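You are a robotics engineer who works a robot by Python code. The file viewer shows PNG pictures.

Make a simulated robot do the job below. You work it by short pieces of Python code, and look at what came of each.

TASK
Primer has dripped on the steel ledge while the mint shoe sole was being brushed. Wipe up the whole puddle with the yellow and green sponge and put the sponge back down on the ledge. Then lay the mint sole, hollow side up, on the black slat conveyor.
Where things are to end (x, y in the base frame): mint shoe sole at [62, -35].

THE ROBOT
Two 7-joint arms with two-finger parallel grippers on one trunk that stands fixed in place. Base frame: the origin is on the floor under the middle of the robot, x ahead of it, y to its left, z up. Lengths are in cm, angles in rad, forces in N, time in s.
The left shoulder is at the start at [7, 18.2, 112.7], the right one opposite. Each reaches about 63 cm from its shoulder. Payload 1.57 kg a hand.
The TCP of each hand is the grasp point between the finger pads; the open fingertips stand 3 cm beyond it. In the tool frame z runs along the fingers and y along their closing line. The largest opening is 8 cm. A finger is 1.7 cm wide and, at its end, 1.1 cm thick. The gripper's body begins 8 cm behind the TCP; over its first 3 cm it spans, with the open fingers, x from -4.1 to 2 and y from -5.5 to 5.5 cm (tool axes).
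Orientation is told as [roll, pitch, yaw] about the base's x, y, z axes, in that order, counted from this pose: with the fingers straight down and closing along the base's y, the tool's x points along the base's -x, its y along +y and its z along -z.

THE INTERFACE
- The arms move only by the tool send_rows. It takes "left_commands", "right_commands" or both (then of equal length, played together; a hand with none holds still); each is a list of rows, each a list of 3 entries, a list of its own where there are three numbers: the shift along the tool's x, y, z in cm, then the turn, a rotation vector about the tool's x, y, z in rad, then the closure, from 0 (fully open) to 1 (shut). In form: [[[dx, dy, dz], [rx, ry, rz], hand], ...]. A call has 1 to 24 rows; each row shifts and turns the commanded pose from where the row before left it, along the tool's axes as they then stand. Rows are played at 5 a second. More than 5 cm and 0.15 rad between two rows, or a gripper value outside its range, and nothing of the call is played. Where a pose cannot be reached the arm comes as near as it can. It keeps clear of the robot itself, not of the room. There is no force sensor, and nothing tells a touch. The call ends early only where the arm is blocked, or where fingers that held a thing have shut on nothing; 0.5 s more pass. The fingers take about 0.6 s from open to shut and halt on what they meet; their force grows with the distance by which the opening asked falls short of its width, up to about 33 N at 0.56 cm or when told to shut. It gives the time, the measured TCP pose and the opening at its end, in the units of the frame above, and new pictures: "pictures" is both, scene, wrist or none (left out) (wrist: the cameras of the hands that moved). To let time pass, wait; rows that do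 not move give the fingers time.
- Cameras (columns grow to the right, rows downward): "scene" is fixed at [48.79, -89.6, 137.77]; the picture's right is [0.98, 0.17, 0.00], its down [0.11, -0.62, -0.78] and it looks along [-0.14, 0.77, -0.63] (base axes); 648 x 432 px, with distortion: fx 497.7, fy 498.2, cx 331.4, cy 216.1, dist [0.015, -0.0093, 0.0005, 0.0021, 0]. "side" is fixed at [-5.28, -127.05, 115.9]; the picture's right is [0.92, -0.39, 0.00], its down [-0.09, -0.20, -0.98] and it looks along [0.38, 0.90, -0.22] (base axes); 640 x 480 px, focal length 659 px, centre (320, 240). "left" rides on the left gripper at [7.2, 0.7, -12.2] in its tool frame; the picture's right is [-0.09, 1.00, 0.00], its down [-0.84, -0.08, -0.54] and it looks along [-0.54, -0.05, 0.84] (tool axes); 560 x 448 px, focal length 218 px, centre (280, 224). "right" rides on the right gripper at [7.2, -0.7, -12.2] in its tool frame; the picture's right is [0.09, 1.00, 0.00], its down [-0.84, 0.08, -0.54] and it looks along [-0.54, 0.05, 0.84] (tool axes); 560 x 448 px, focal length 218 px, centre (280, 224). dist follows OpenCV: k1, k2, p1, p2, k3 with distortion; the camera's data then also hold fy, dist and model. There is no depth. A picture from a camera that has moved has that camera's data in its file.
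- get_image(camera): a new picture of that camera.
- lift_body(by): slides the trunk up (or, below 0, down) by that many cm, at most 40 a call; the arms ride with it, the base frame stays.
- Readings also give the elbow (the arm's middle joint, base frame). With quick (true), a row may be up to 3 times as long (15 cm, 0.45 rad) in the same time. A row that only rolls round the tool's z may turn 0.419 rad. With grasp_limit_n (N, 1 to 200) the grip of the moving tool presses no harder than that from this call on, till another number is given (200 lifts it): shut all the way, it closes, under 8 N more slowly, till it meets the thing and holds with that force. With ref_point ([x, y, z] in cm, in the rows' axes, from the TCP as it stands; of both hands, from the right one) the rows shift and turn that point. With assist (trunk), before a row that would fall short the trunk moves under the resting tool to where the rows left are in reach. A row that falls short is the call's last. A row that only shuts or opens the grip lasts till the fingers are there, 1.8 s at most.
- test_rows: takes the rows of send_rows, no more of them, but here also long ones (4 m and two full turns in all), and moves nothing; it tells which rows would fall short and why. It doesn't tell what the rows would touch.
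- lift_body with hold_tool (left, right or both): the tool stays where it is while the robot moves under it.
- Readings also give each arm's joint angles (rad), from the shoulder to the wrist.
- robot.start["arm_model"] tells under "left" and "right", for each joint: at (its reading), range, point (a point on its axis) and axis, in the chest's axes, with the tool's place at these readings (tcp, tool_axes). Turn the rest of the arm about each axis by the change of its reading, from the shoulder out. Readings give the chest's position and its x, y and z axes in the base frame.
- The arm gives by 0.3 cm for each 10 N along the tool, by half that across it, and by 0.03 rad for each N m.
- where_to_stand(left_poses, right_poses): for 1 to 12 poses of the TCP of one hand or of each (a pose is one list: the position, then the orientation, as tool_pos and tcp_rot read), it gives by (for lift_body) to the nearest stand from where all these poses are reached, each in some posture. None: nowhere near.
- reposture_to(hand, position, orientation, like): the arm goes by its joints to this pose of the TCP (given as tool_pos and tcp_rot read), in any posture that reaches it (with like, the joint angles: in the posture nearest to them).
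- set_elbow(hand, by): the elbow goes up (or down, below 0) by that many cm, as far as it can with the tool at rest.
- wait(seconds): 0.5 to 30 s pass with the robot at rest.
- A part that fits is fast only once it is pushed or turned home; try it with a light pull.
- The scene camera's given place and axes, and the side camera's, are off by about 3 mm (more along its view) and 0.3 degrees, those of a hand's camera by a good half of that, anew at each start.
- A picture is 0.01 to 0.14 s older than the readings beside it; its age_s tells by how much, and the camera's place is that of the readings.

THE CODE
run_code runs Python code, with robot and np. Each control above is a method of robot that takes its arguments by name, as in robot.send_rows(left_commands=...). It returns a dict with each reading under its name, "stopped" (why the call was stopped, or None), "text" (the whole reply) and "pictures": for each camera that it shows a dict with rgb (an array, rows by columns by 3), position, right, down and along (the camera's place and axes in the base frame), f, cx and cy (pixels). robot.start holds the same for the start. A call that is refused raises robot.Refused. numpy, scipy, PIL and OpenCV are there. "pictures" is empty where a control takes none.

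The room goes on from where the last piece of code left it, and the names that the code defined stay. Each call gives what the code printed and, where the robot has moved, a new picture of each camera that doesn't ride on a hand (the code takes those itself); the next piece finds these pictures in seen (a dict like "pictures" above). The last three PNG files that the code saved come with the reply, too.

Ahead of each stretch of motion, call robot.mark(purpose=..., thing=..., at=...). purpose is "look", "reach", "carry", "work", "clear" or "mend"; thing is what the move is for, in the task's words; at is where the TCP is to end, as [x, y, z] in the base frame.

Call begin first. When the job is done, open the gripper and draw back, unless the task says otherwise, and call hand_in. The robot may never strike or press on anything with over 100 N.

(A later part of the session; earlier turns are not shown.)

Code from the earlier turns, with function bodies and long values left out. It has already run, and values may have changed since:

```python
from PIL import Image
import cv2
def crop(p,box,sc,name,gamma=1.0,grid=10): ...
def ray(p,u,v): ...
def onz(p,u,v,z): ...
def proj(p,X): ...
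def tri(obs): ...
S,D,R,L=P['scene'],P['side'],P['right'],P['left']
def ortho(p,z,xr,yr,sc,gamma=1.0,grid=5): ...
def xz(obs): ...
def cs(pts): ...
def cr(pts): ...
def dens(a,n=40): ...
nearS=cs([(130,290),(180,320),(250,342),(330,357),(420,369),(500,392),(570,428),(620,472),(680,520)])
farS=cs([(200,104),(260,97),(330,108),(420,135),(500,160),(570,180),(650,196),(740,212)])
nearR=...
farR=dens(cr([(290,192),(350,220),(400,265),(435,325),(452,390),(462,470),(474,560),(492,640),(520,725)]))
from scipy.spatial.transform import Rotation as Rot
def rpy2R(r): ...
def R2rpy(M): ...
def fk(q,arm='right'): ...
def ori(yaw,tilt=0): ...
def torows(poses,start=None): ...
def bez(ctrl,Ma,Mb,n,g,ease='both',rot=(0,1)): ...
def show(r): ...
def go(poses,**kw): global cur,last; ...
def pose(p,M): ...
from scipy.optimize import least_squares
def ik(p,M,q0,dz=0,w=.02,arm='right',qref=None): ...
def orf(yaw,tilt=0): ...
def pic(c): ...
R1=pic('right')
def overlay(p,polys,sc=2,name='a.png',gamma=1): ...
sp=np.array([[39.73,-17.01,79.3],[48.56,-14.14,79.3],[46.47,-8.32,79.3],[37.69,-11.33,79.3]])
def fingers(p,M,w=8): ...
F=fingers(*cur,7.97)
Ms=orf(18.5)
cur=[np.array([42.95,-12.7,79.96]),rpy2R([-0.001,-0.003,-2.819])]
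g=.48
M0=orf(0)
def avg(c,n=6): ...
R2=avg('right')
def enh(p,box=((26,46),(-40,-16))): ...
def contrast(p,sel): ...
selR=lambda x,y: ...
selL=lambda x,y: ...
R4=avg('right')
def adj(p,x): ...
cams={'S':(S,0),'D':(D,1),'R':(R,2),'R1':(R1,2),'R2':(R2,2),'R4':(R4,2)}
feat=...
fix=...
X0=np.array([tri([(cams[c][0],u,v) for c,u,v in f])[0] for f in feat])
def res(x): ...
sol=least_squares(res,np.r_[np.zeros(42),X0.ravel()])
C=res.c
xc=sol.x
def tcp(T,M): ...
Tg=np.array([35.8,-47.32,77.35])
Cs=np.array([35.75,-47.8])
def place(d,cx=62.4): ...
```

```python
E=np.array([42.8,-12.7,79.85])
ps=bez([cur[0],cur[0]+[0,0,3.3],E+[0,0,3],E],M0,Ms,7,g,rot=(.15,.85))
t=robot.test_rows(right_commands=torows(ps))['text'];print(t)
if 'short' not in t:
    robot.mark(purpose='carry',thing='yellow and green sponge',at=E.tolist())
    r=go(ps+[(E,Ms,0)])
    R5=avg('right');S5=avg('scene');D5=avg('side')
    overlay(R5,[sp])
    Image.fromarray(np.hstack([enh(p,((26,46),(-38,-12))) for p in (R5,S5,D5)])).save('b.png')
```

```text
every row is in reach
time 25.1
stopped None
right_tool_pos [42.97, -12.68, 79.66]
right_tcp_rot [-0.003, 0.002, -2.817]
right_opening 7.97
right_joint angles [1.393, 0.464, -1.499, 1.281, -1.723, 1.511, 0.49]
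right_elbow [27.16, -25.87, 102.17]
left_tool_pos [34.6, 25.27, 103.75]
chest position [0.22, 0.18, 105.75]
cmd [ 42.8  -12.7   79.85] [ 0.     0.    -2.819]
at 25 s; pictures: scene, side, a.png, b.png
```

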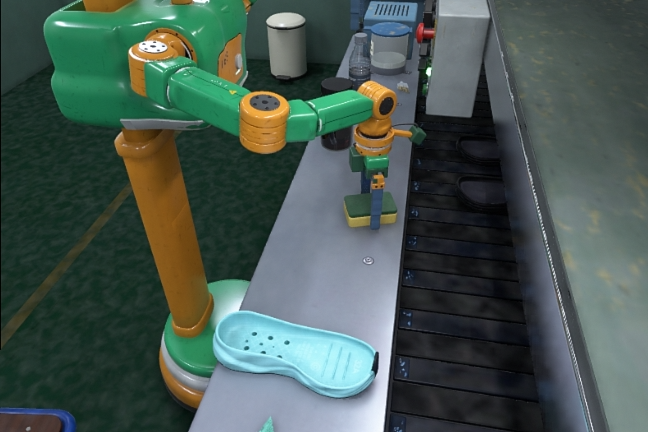

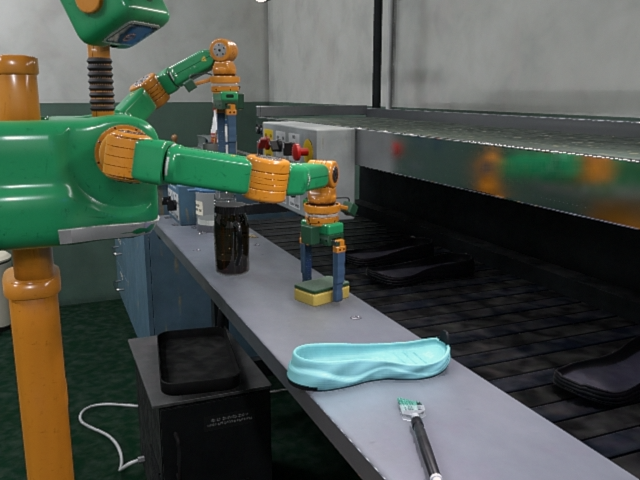

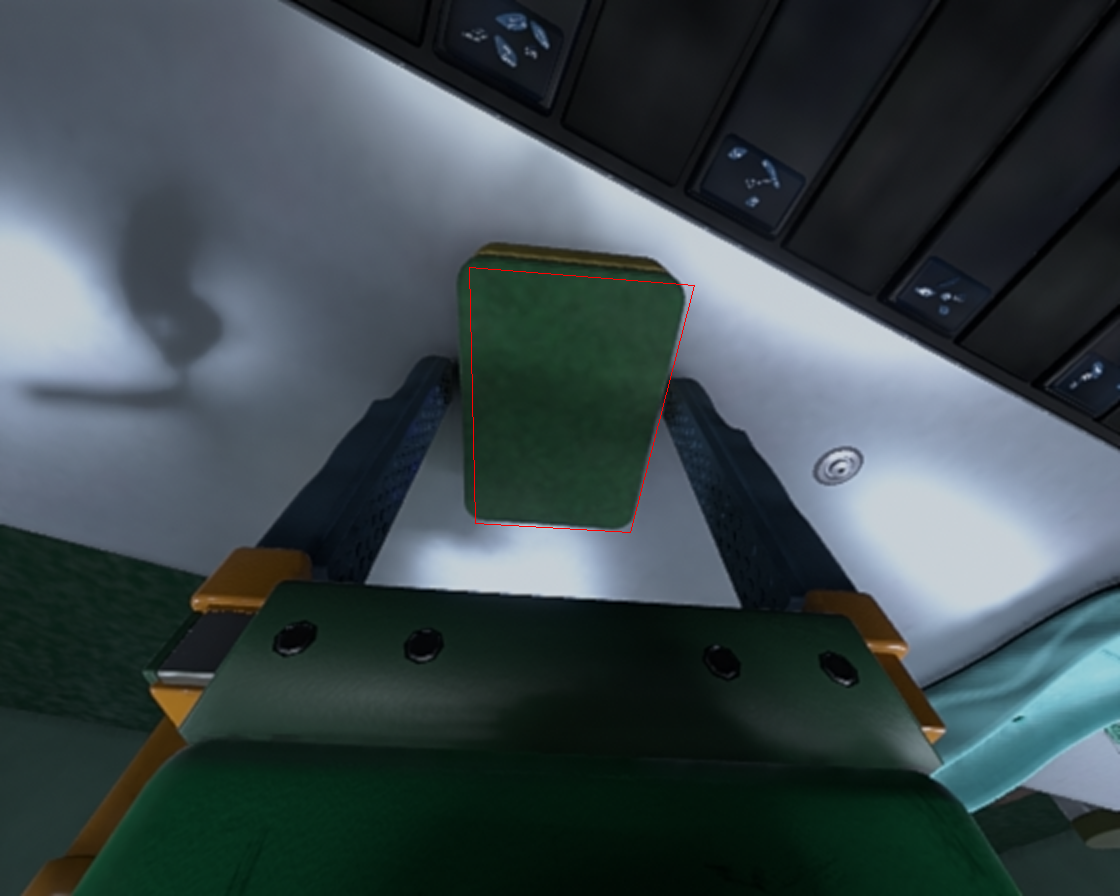

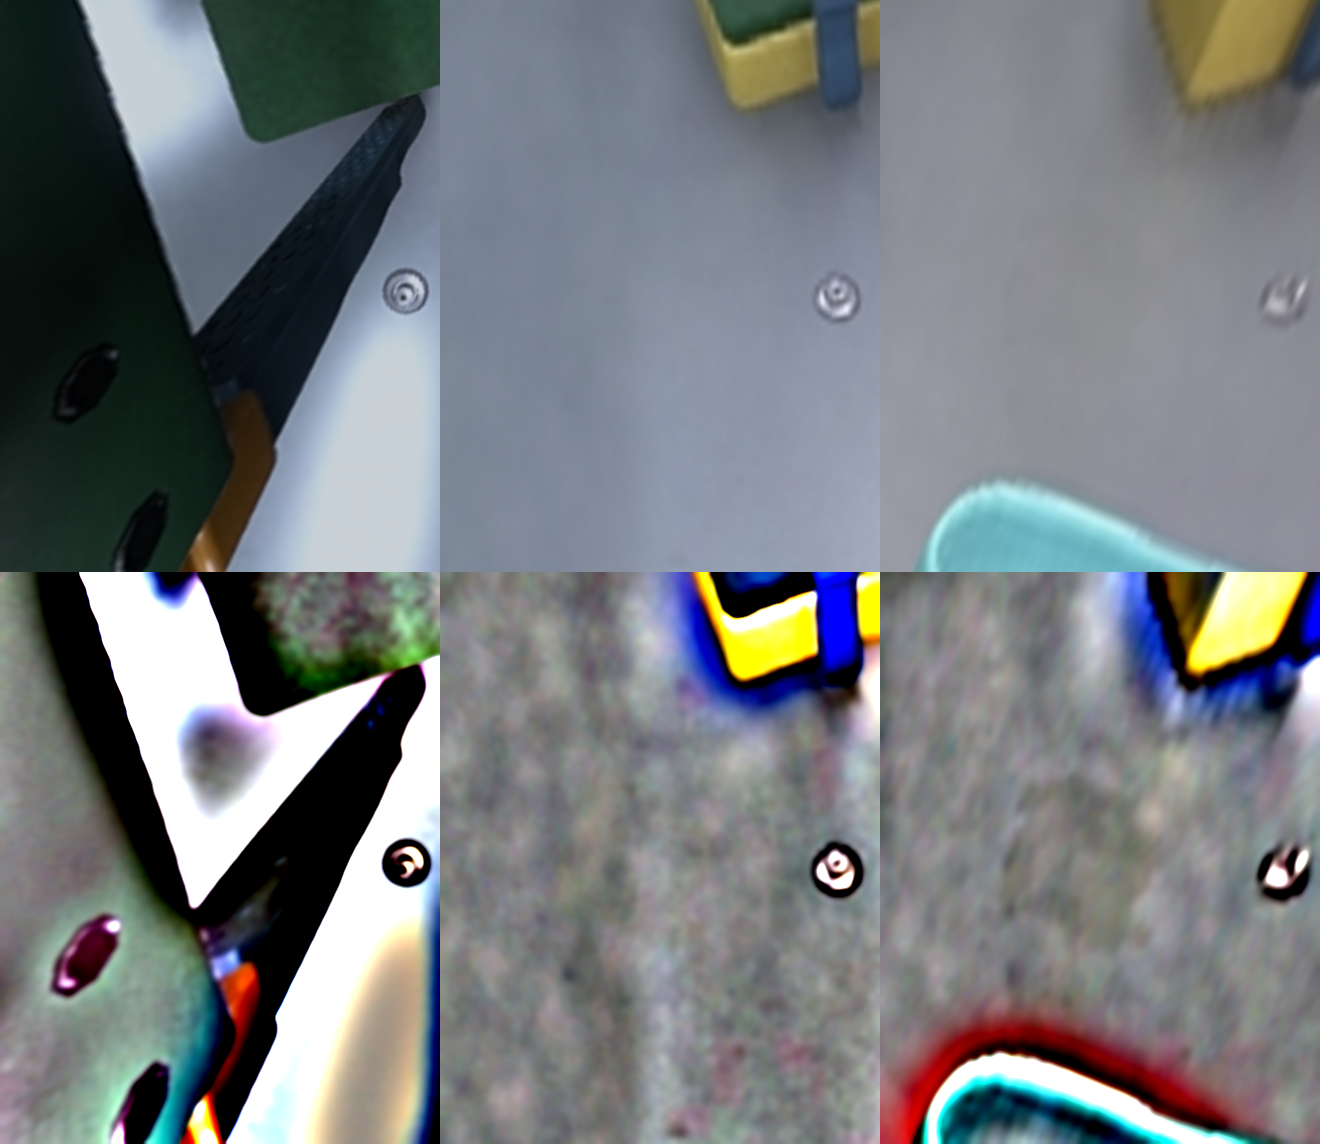

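```python
hc=lambda p: adj(p,xc[12:18]); sc_=lambda p: adj(p,xc[:6]); dc=lambda p: adj(p,xc[6:12])
def zfit(pa,pb,xr,yr,zs):
    o=[]
    for z in zs:
        a,b=[cv2.cvtColor(ortho(p,z,xr,yr,10,.6,1000),cv2.COLOR_RGB2GRAY).astype(np.float32) for p in (pa,pb)]
        a,b=[cv2.GaussianBlur(i,(0,0),1.5)-cv2.GaussianBlur(i,(0,0),10) for i in (a,b)]
        o.append(np.corrcoef(a.ravel(),b.ravel())[0,1])
    return round(zs[int(np.argmax(o))],2),round(max(o),2)
zs=np.arange(72.5,75.5,.1)
print(zfit(sc_(S5),hc(R5),(51,56),(-30,-6),zs),zfit(sc_(S5),hc(R1),(51,62),(-36,-10),zs),zfit(sc_(S5),hc(R),(54,68),(-40,-10),zs),zfit(sc_(S5),dc(D5),(58,68),(-48,-10),zs),zfit(hc(R1),dc(D5),(56,64),(-33,-12),zs))
tl=49;Mg=orf(-5,tl)
cur=[np.array([42.85,-12.7,79.78]),Ms]
pre=tcp(Tg+[0,0,9.5],Mg)
up=[(cur[0]+[0,0,1.3],Ms,0),(cur[0]+[0,0,3.8],Ms,0)]
ps=up+bez([up[-1][0],up[-1][0]+[0,0,7],pre+[3,12,2],pre],Ms,Mg,12,0,ease='out',rot=(.05,1))
for p,M,_ in ps: print(p.round(1),R2rpy(M).round(2))
U=np.array([0,0,6]);d=-26;Mp=orf(-5+d,tl);Tp=place(d)
rest=[(tcp(Tg,Mg)+U,Mg,0),(tcp(Tg+[0,0,3],Mg)+U,Mg,0),(tcp(Tp+[0,0,5],Mp)+U,Mp,0),(tcp(Tp-[0,0,.5],Mp)+U,Mp,0)]
print(robot.test_rows(right_commands=torows(ps+rest))['text'])
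print(max(np.linalg.norm(r_[0]) for r_ in torows(ps)),max(np.linalg.norm(r_[1]) for r_ in torows(ps)))
```

```text
(np.float64(73.3), np.float64(0.6)) (np.float64(73.3), np.float64(0.7)) (np.float64(72.7), np.float64(0.36)) (np.float64(73.6), np.float64(0.84)) (np.float64(73.4), np.float64(0.48))
[ 42.8 -12.7  81.1] [ 0.    0.   -2.82]
[ 42.8 -12.7  83.6] [ 0.    0.   -2.82]
[ 42.4 -14.3  86.4] [ 0.01  0.04 -2.83]
[ 41.6 -17.2  88. ] [ 0.02  0.12 -2.87]
[ 40.7 -20.4  88.8] [ 0.03  0.2  -2.9 ]
[ 39.8 -23.6  89.4] [ 0.04  0.28 -2.94]
[ 38.9 -26.9  89.7] [ 0.05  0.36 -2.97]
[ 38.  -30.2  89.9] [ 0.05  0.44 -3.01]
[ 37.1 -33.5  89.9] [ 0.05  0.52 -3.05]
[ 36.2 -36.8  89.8] [ 0.05  0.6  -3.08]
[ 35.4 -40.1  89.6] [ 0.04  0.68 -3.12]
[ 34.5 -43.4  89.3] [0.02 0.76 3.11]
[ 33.9 -45.8  89. ] [0.01 0.82 3.08]
[ 33.5 -47.1  88.8] [0.   0.86 3.05]
every row is in reach
3.412128562935459 0.08901926645395367
at 25 s; pictures: scene, side
```

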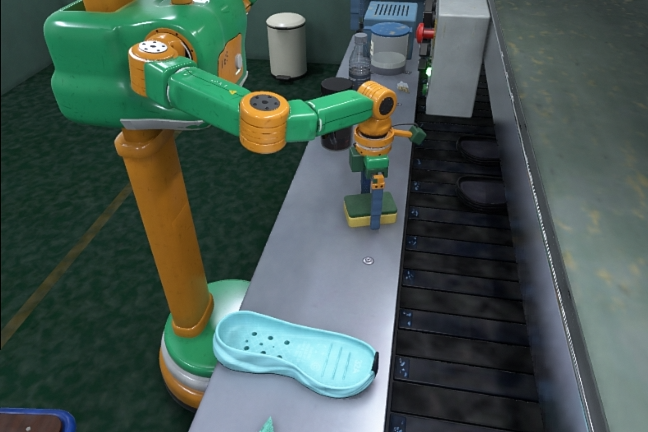

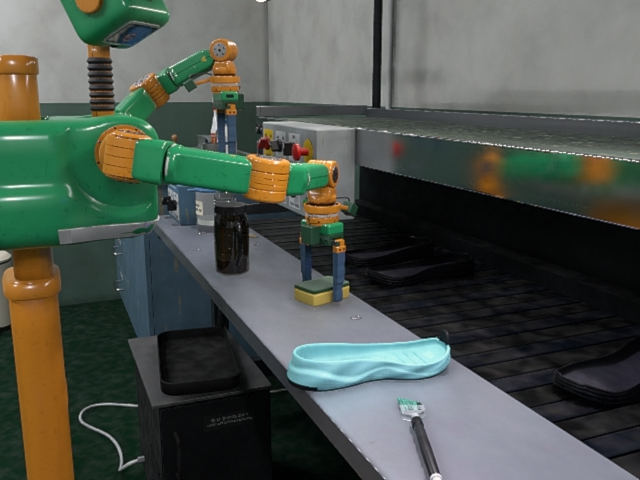

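```python
robot.mark(purpose='reach',thing='mint shoe sole',at=tcp(Tg,Mg).round(1).tolist())
r=go(ps)
if not r['stopped'] and np.linalg.norm(np.array(r['right_tool_pos'])-cur[0])<.8:
    z0=r['right_tool_pos'][2]
    r=robot.lift_body(by=-6,hold_tool='left');print(r['text']);last=r
R6=avg('right',3);S6=avg('scene',3)
pp=(np.array(last['right_tool_pos']),rpy2R(last['right_tcp_rot']))
overlay(hc(R6),fingers(*pp)+fingers(tcp(Tg,Mg),Mg))
```

```text
time 28.4
stopped None
right_tool_pos [33.7, -47.21, 88.8]
right_tcp_rot [-0.004, 0.857, 3.05]
right_opening 7.97
right_joint angles [1.562, 2.047, -1.703, 1.794, -1.374, 0.593, -0.291]
right_elbow [-0.94, -38.56, 105.37]
left_tool_pos [34.62, 25.11, 103.79]
chest position [0.08, -0.17, 105.61]
cmd [ 33.544 -47.123  88.818] [0.    0.855 3.054]
time: 29.9
left_tool_pos: [34.61, 25.12, 103.93]
left_tcp_rot: [0.0, 0.0, -0.004]
left_opening: 8.0
left_joint angles: [2.613, 0.649, -2.171, 1.121, -0.908, 2.018, -2.77]
left_elbow: [17.3, 30.08, 114.81]
right_tool_pos: [33.69, -47.12, 82.91]
right_tcp_rot: [-0.006, 0.857, 3.05]
right_opening: 7.97
right_joint angles: [1.573, 2.051, -1.703, 1.798, -1.382, 0.606, -0.286]
right_elbow: [-1.39, -38.6, 99.32]
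trunk travel left (down, up): [-63.4, 30.6]
chest position: [0.17, -0.08, 99.66]
chest axes: [[1.0, 0.0, -0.0014], [0.0, 1.0, 0.001], [0.0014, -0.001, 1.0]]
at 30 s; pictures: scene, side, a.png
```

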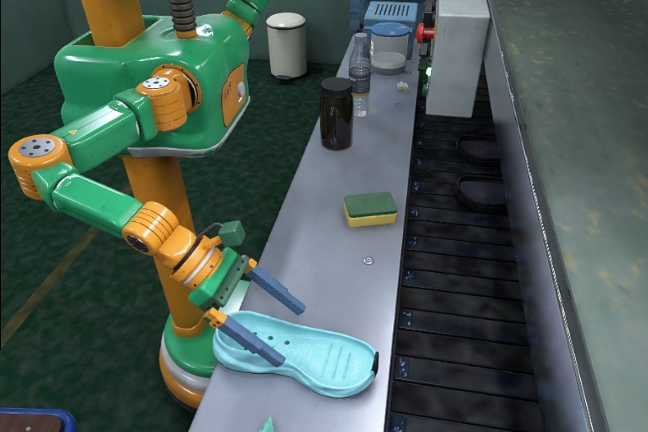

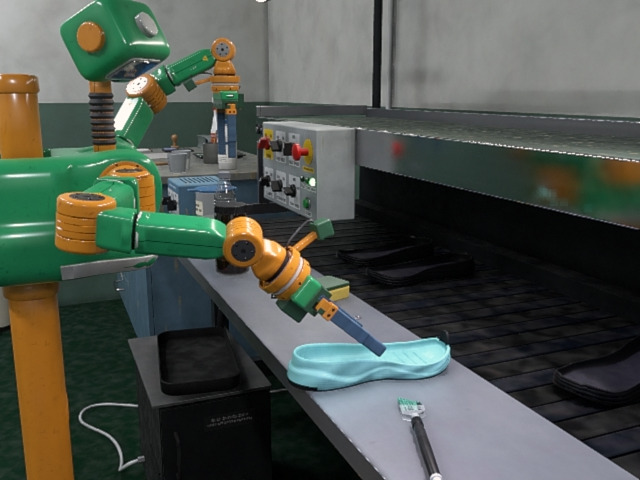

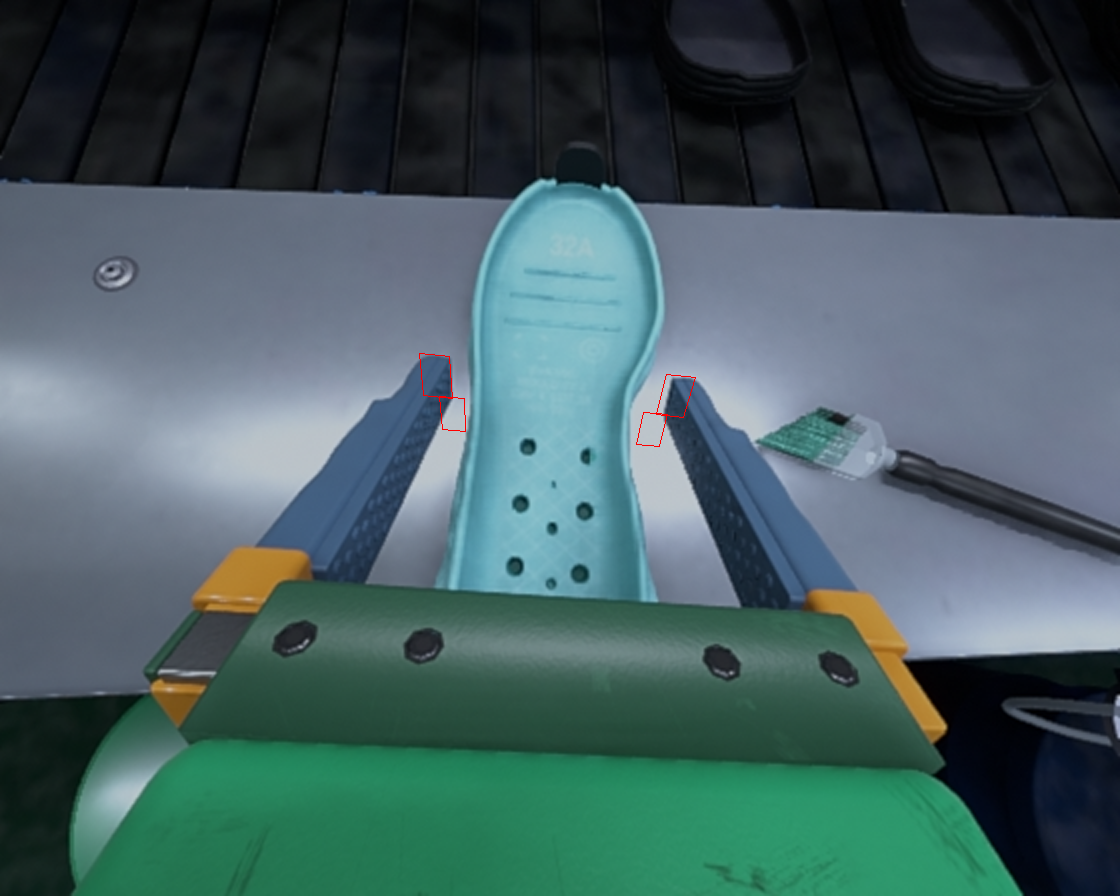

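```python
ims=[]
for z in (77,78.3):
    a=ortho(hc(R6),z,(29,41),(-54,-41),50,1,1)
    for f in fingers(*pp):
        cv2.polylines(a,[np.c_[(f[:,0]-29)*50,(-41-f[:,1])*50].astype(np.int32)],True,(255,255,0),1)
    ims.append(a)
Image.fromarray(np.hstack(ims)).save('a.png')
print(pp[0]+3*pp[1][:,2])
print(zfit(hc(R6),dc(D5),(58,68),(-52,-28),zs),zfit(hc(R6),sc_(S5),(55,68),(-50,-28),zs))
Image.fromarray(ortho(hc(R6),75,(48,80),(-70,-20),15,.5,5)).save('b.png')
```

```text
[ 35.95  -47.309  80.946]
(np.float64(73.4), np.float64(0.67)) (np.float64(73.0), np.float64(0.67))
at 30 s; pictures: a.png, b.png
```

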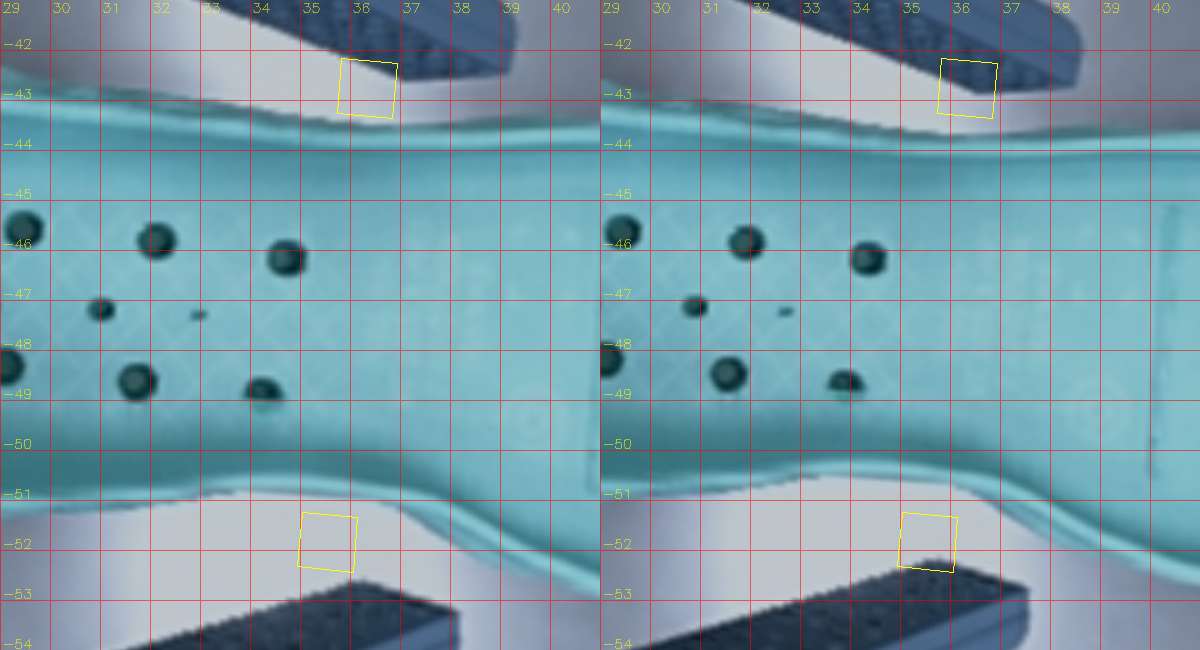

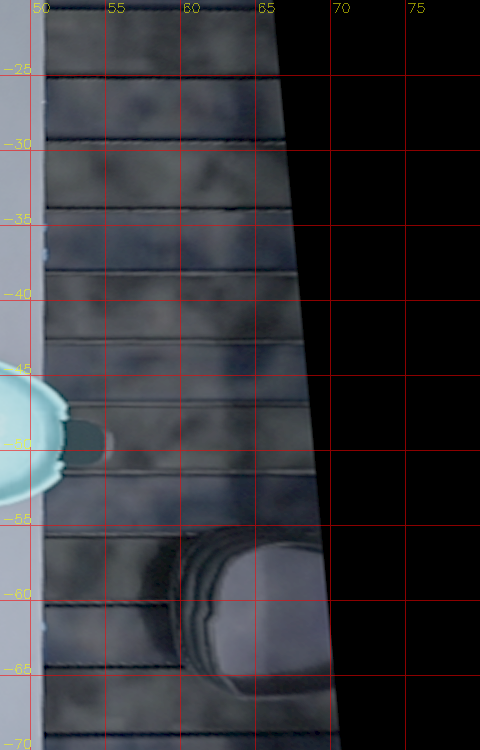

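```python
cur=[pp[0].copy(),pp[1].copy()]
Mg=pp[1].copy(); Gs=pp[0]+[-.05,.12,-3.55]
ps=[(pp[0]+[-.03,.1,-.8],Mg,0),(pp[0]+[-.05,.12,-1.9],Mg,0),(pp[0]+[-.05,.12,-2.9],Mg,0),(Gs,Mg,0),(Gs,Mg,0)]
def Rz(d): return Rot.from_euler('z',d,degrees=True).as_matrix()
d=-26;Cs3=np.array([35.75,-47.8,76.05]);Cp=np.array([62.4,-35,73.45])
Mp=Rz(d)@Mg;Pp=Cp+Rz(d)@(Gs-Cs3);print(Pp)
def carry():
    return bez([Gs,Gs+[0,0,5],Gs+[4,2,5],Pp+[-4,-2,8],Pp+[.5,0,7],Pp+[0,0,4]],Mg,Mp,14,1,rot=(.08,.92))
t=robot.test_rows(right_commands=torows(ps+carry()+[(Pp-[0,0,.3],Mp,1)]))['text'];print(t)
if 'short' not in t:
    r=go(ps+[(Gs,Mg,1)],grasp_limit_n=20)
    R7=avg('right',2);overlay(hc(R7),[])
    crop(pic('side'),(260,290,470,410),6,'b.png',.8,10)
```

```text
[ 60.854 -33.356  76.76 ]
every row is in reach
time 31.7
stopped None
right_tool_pos [33.55, -47.13, 79.32]
right_tcp_rot [-0.003, 0.854, 3.051]
right_opening 7.79
right_joint angles [1.574, 2.018, -1.868, 1.763, -1.349, 0.449, -0.358]
right_elbow [-0.56, -38.86, 99.07]
left_tool_pos [34.62, 25.12, 103.89]
chest position [0.18, -0.07, 99.67]
cmd [ 33.64 -47.    79.36] [-0.006  0.857  3.05 ]
at 32 s; pictures: scene, side, a.png, b.png
```

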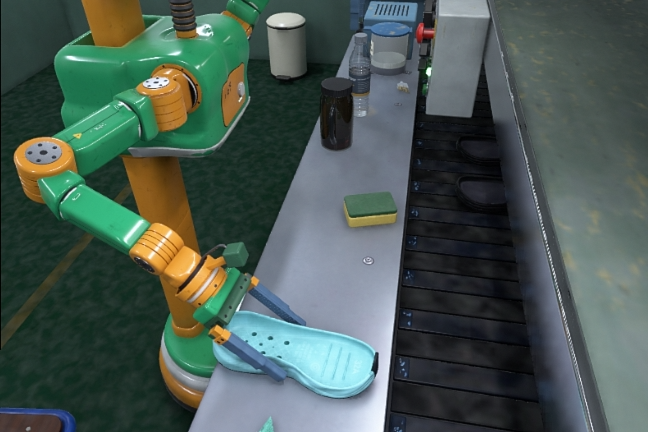

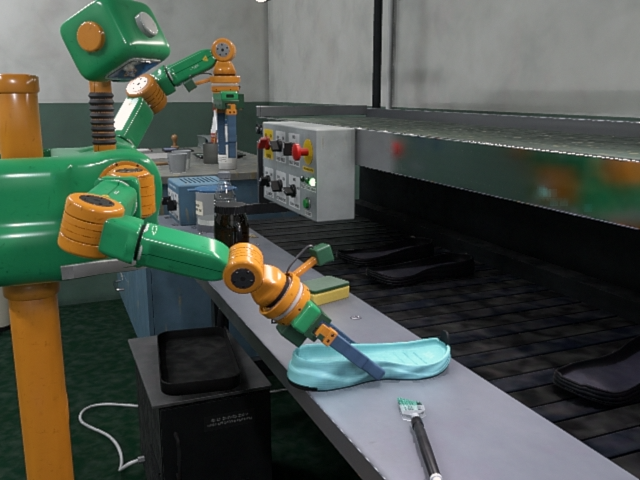

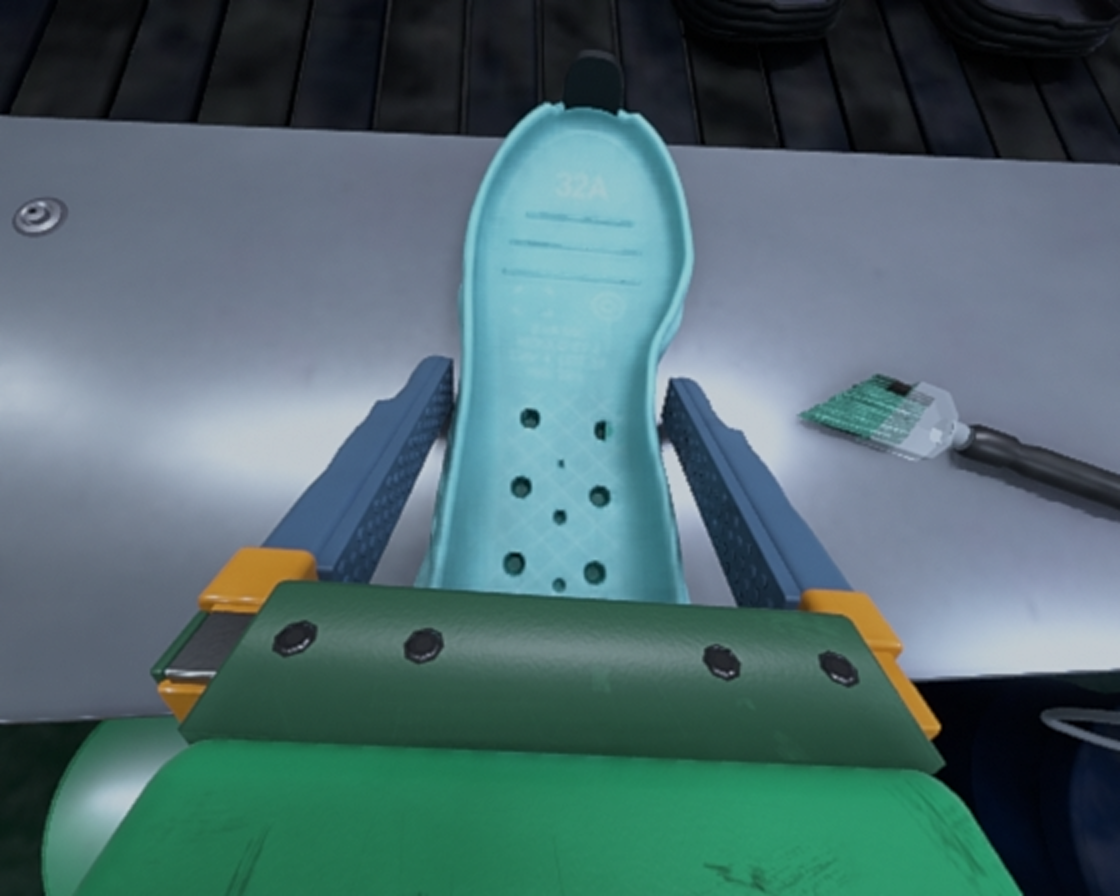

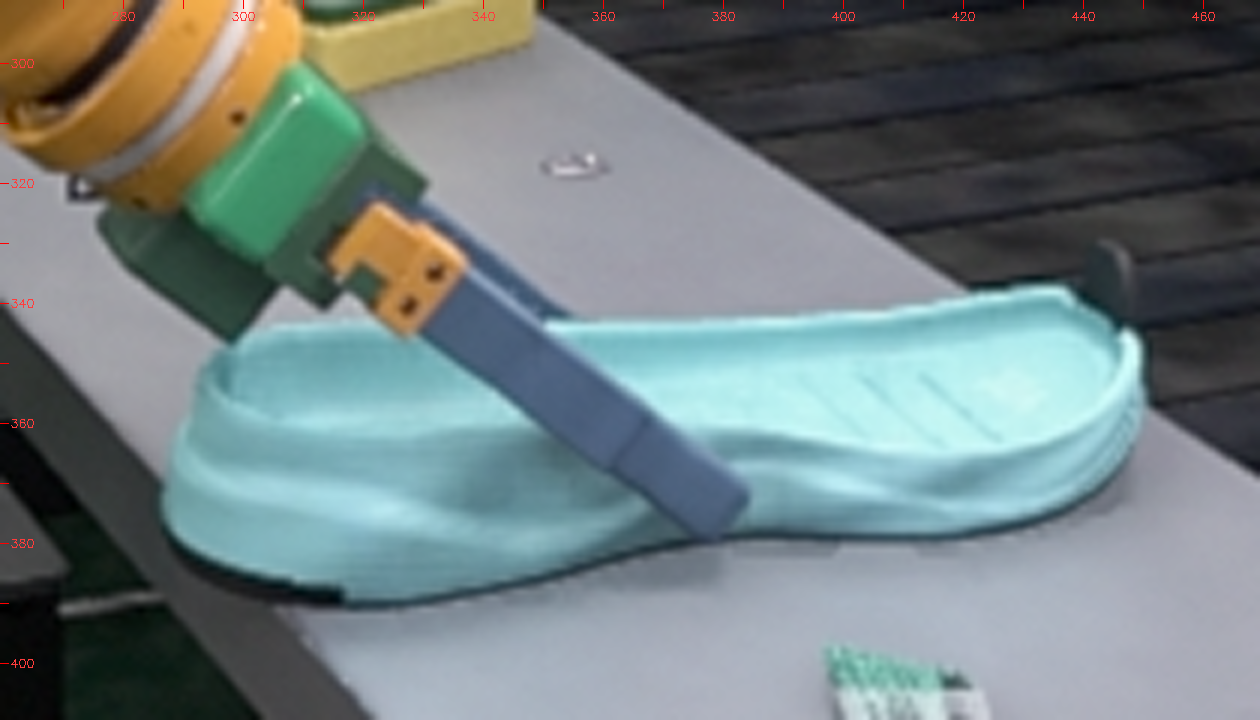

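```python
import time;time.sleep(1.5)
r=robot.get_image(camera='right');print(r['text'])
R8=r['pictures']['right']
crop(R8,(190,150,380,310),6,'a.png',.8,10)
S7=avg('scene',3)
dif=np.clip(128+3*(S7['f32']-S5['f32']),0,255).astype(np.uint8)
crop({'rgb':dif},(200,295,400,415),6,'b.png')
```

```text
taken
at 32 s; pictures: a.png, b.png
```

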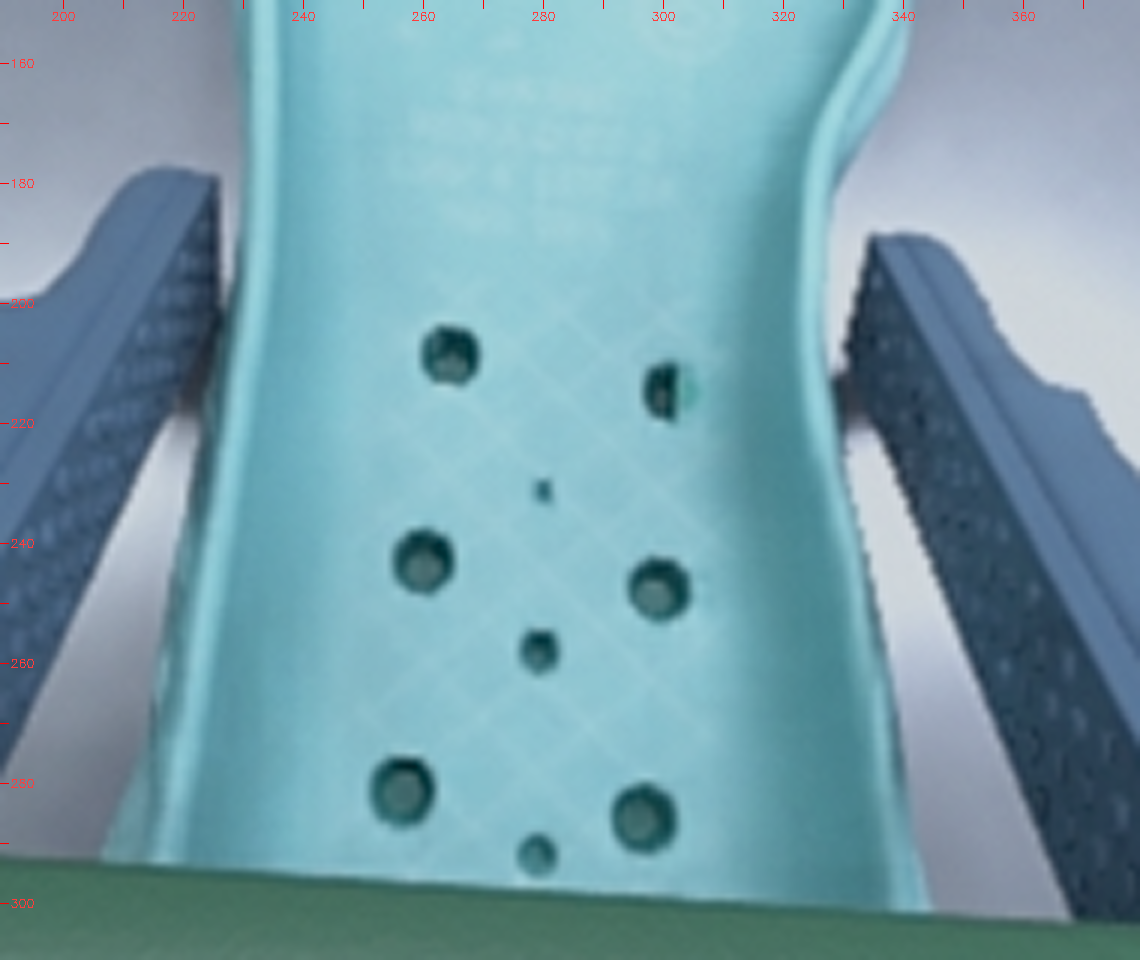

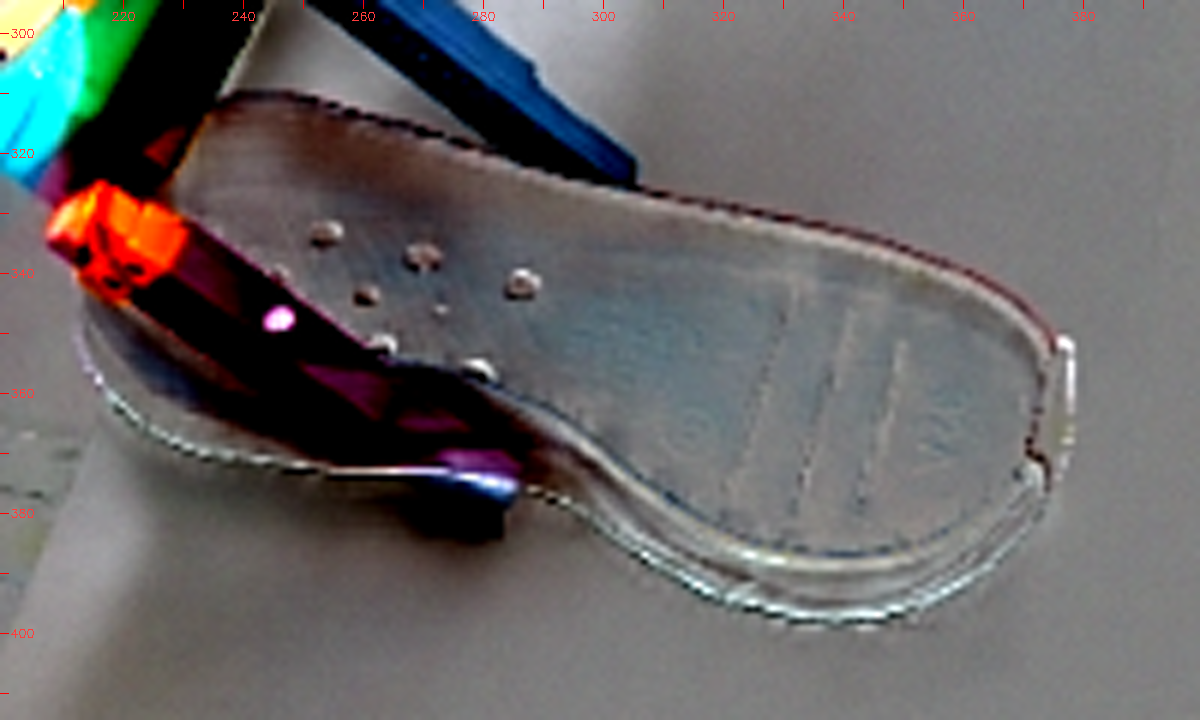

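```python
Gs=np.array([33.57,-47.08,79.33]);Mg=rpy2R([-0.003,0.855,3.052]);cur=[Gs.copy(),Mg]
Mp=Rz(d)@Mg;Pp=Cp+Rz(d)@(Gs-Cs3-[0,.08,0]);print(Pp)
robot.mark(purpose='carry',thing='mint shoe sole',at=Pp.round(1).tolist())
r=go([(Gs+[0,0,.6],Mg,1),(Gs+[.2,.1,1.9],Mg,1),(Gs+[.8,.4,3.0],Mg,1)])
R9=avg('right',2);overlay(hc(R9),[])
crop(pic('side'),(260,270,480,410),6,'b.png',.8,10)
```

```text
[ 60.721 -33.469  76.73 ]
time 33.4
stopped None
right_tool_pos [34.57, -46.51, 82.3]
right_tcp_rot [-0.005, 0.853, 3.049]
right_opening 7.81
right_joint angles [1.522, 2.012, -1.698, 1.806, -1.419, 0.557, -0.222]
right_elbow [-0.07, -38.67, 99.65]
left_tool_pos [34.62, 25.11, 103.88]
chest position [0.19, -0.09, 99.67]
cmd [ 34.37 -46.68  82.33] [-0.003  0.855  3.052]
at 33 s; pictures: scene, side, a.png, b.png
```

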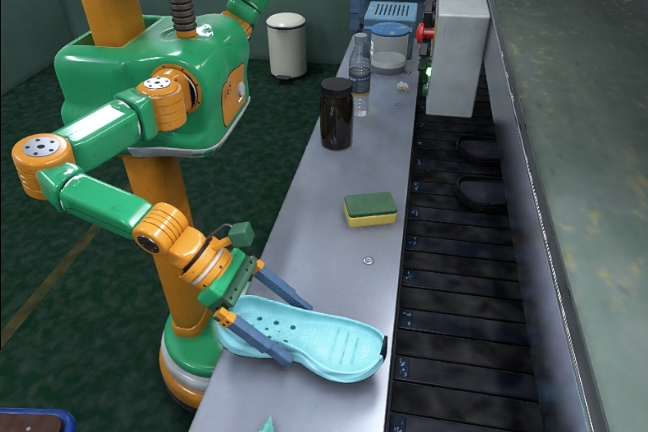

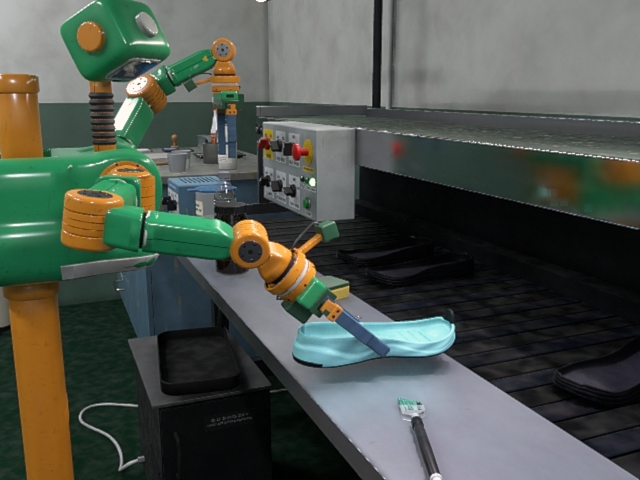

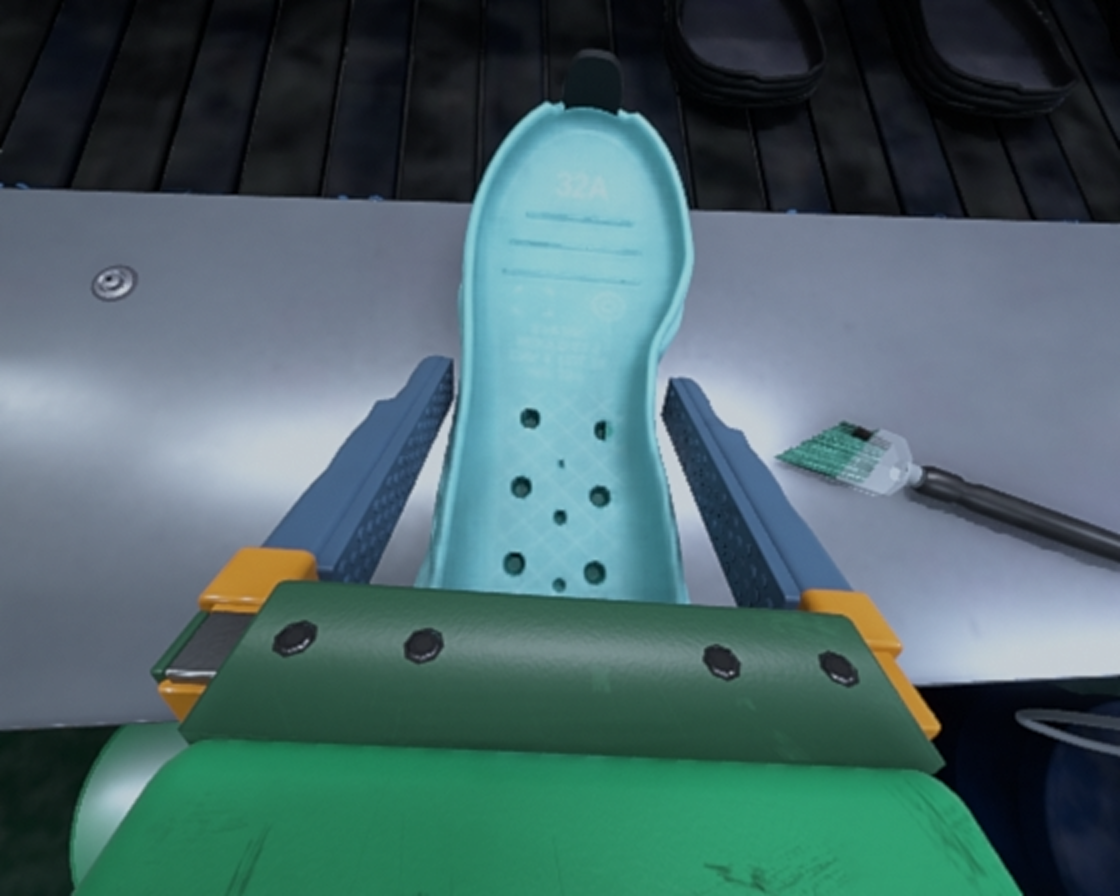

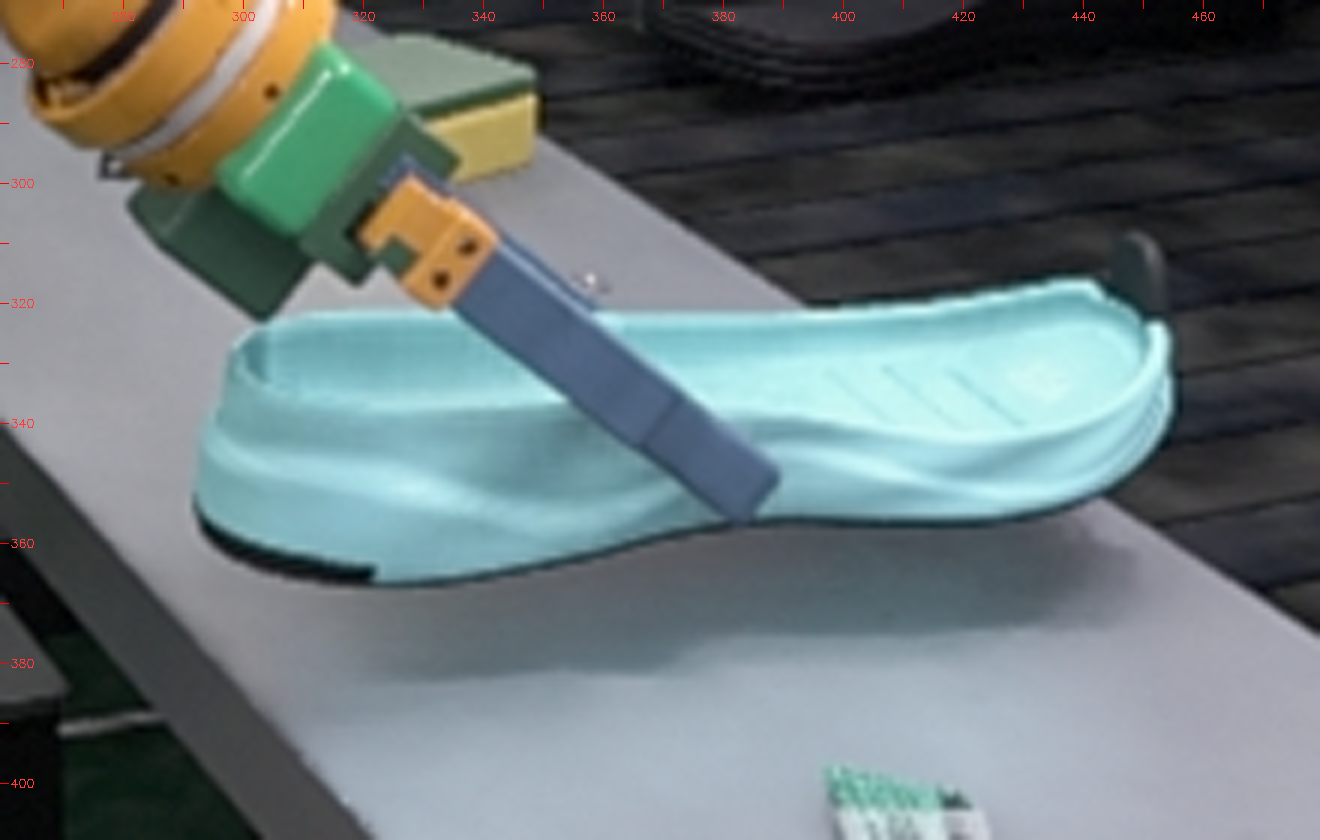

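```python
a=cur[0].copy()
ps=bez([a,a+[8,4,.6],Pp+[-3,-1.5,5.6],Pp+[.4,0,5.6],Pp+[0,0,3.8]],Mg,Mp,13,1,rot=(0,.93))
ps+=[(Pp+[0,0,2.7],Mp,1),(Pp+[0,0,1.6],Mp,1),(Pp+[0,0,.9],Mp,1)]
for p,M,_ in ps: print(p.round(1))
t=robot.test_rows(right_commands=torows(ps+[(Pp-[0,0,.4],Mp,1)]))['text'];print(t)
if 'short' not in t:
    r=go(ps)
    R10=avg('right',4);S10=avg('scene',4);D10=avg('side',4);overlay(hc(R10),[],gamma=.6)
    crop(D10,(340,220,560,390),6,'b.png',.6,10)
    crop(S10,(340,220,560,390),6,'c.png',.6,10)
```

```text
[ 35.3 -46.2  82.4]
[ 37.1 -45.3  82.5]
[ 39.5 -44.1  82.5]
[ 41.9 -42.9  82.6]
[ 44.3 -41.7  82.6]
[ 46.7 -40.5  82.6]
[ 49.1 -39.3  82.5]
[ 51.5 -38.2  82.4]
[ 53.9 -37.   82.3]
[ 56.2 -35.8  82.2]
[ 58.6 -34.6  81.9]
[ 60.3 -33.7  81.4]
[ 60.7 -33.5  80.5]
[ 60.7 -33.5  79.4]
[ 60.7 -33.5  78.3]
[ 60.7 -33.5  77.6]
every row is in reach
time 37.7
stopped None
right_tool_pos [60.85, -33.39, 77.68]
right_tcp_rot [-0.004, 0.857, 2.601]
right_opening 7.81
right_joint angles [1.377, 0.475, -1.592, 0.634, -2.334, 0.796, 1.082]
right_elbow [26.96, -26.08, 95.63]
left_tool_pos [34.59, 25.22, 103.76]
chest position [0.36, -0.05, 99.53]
cmd [ 60.721 -33.469  77.63 ] [-0.003  0.855  2.598]
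at 38 s; pictures: scene, side, a.png, b.png, c.png
```

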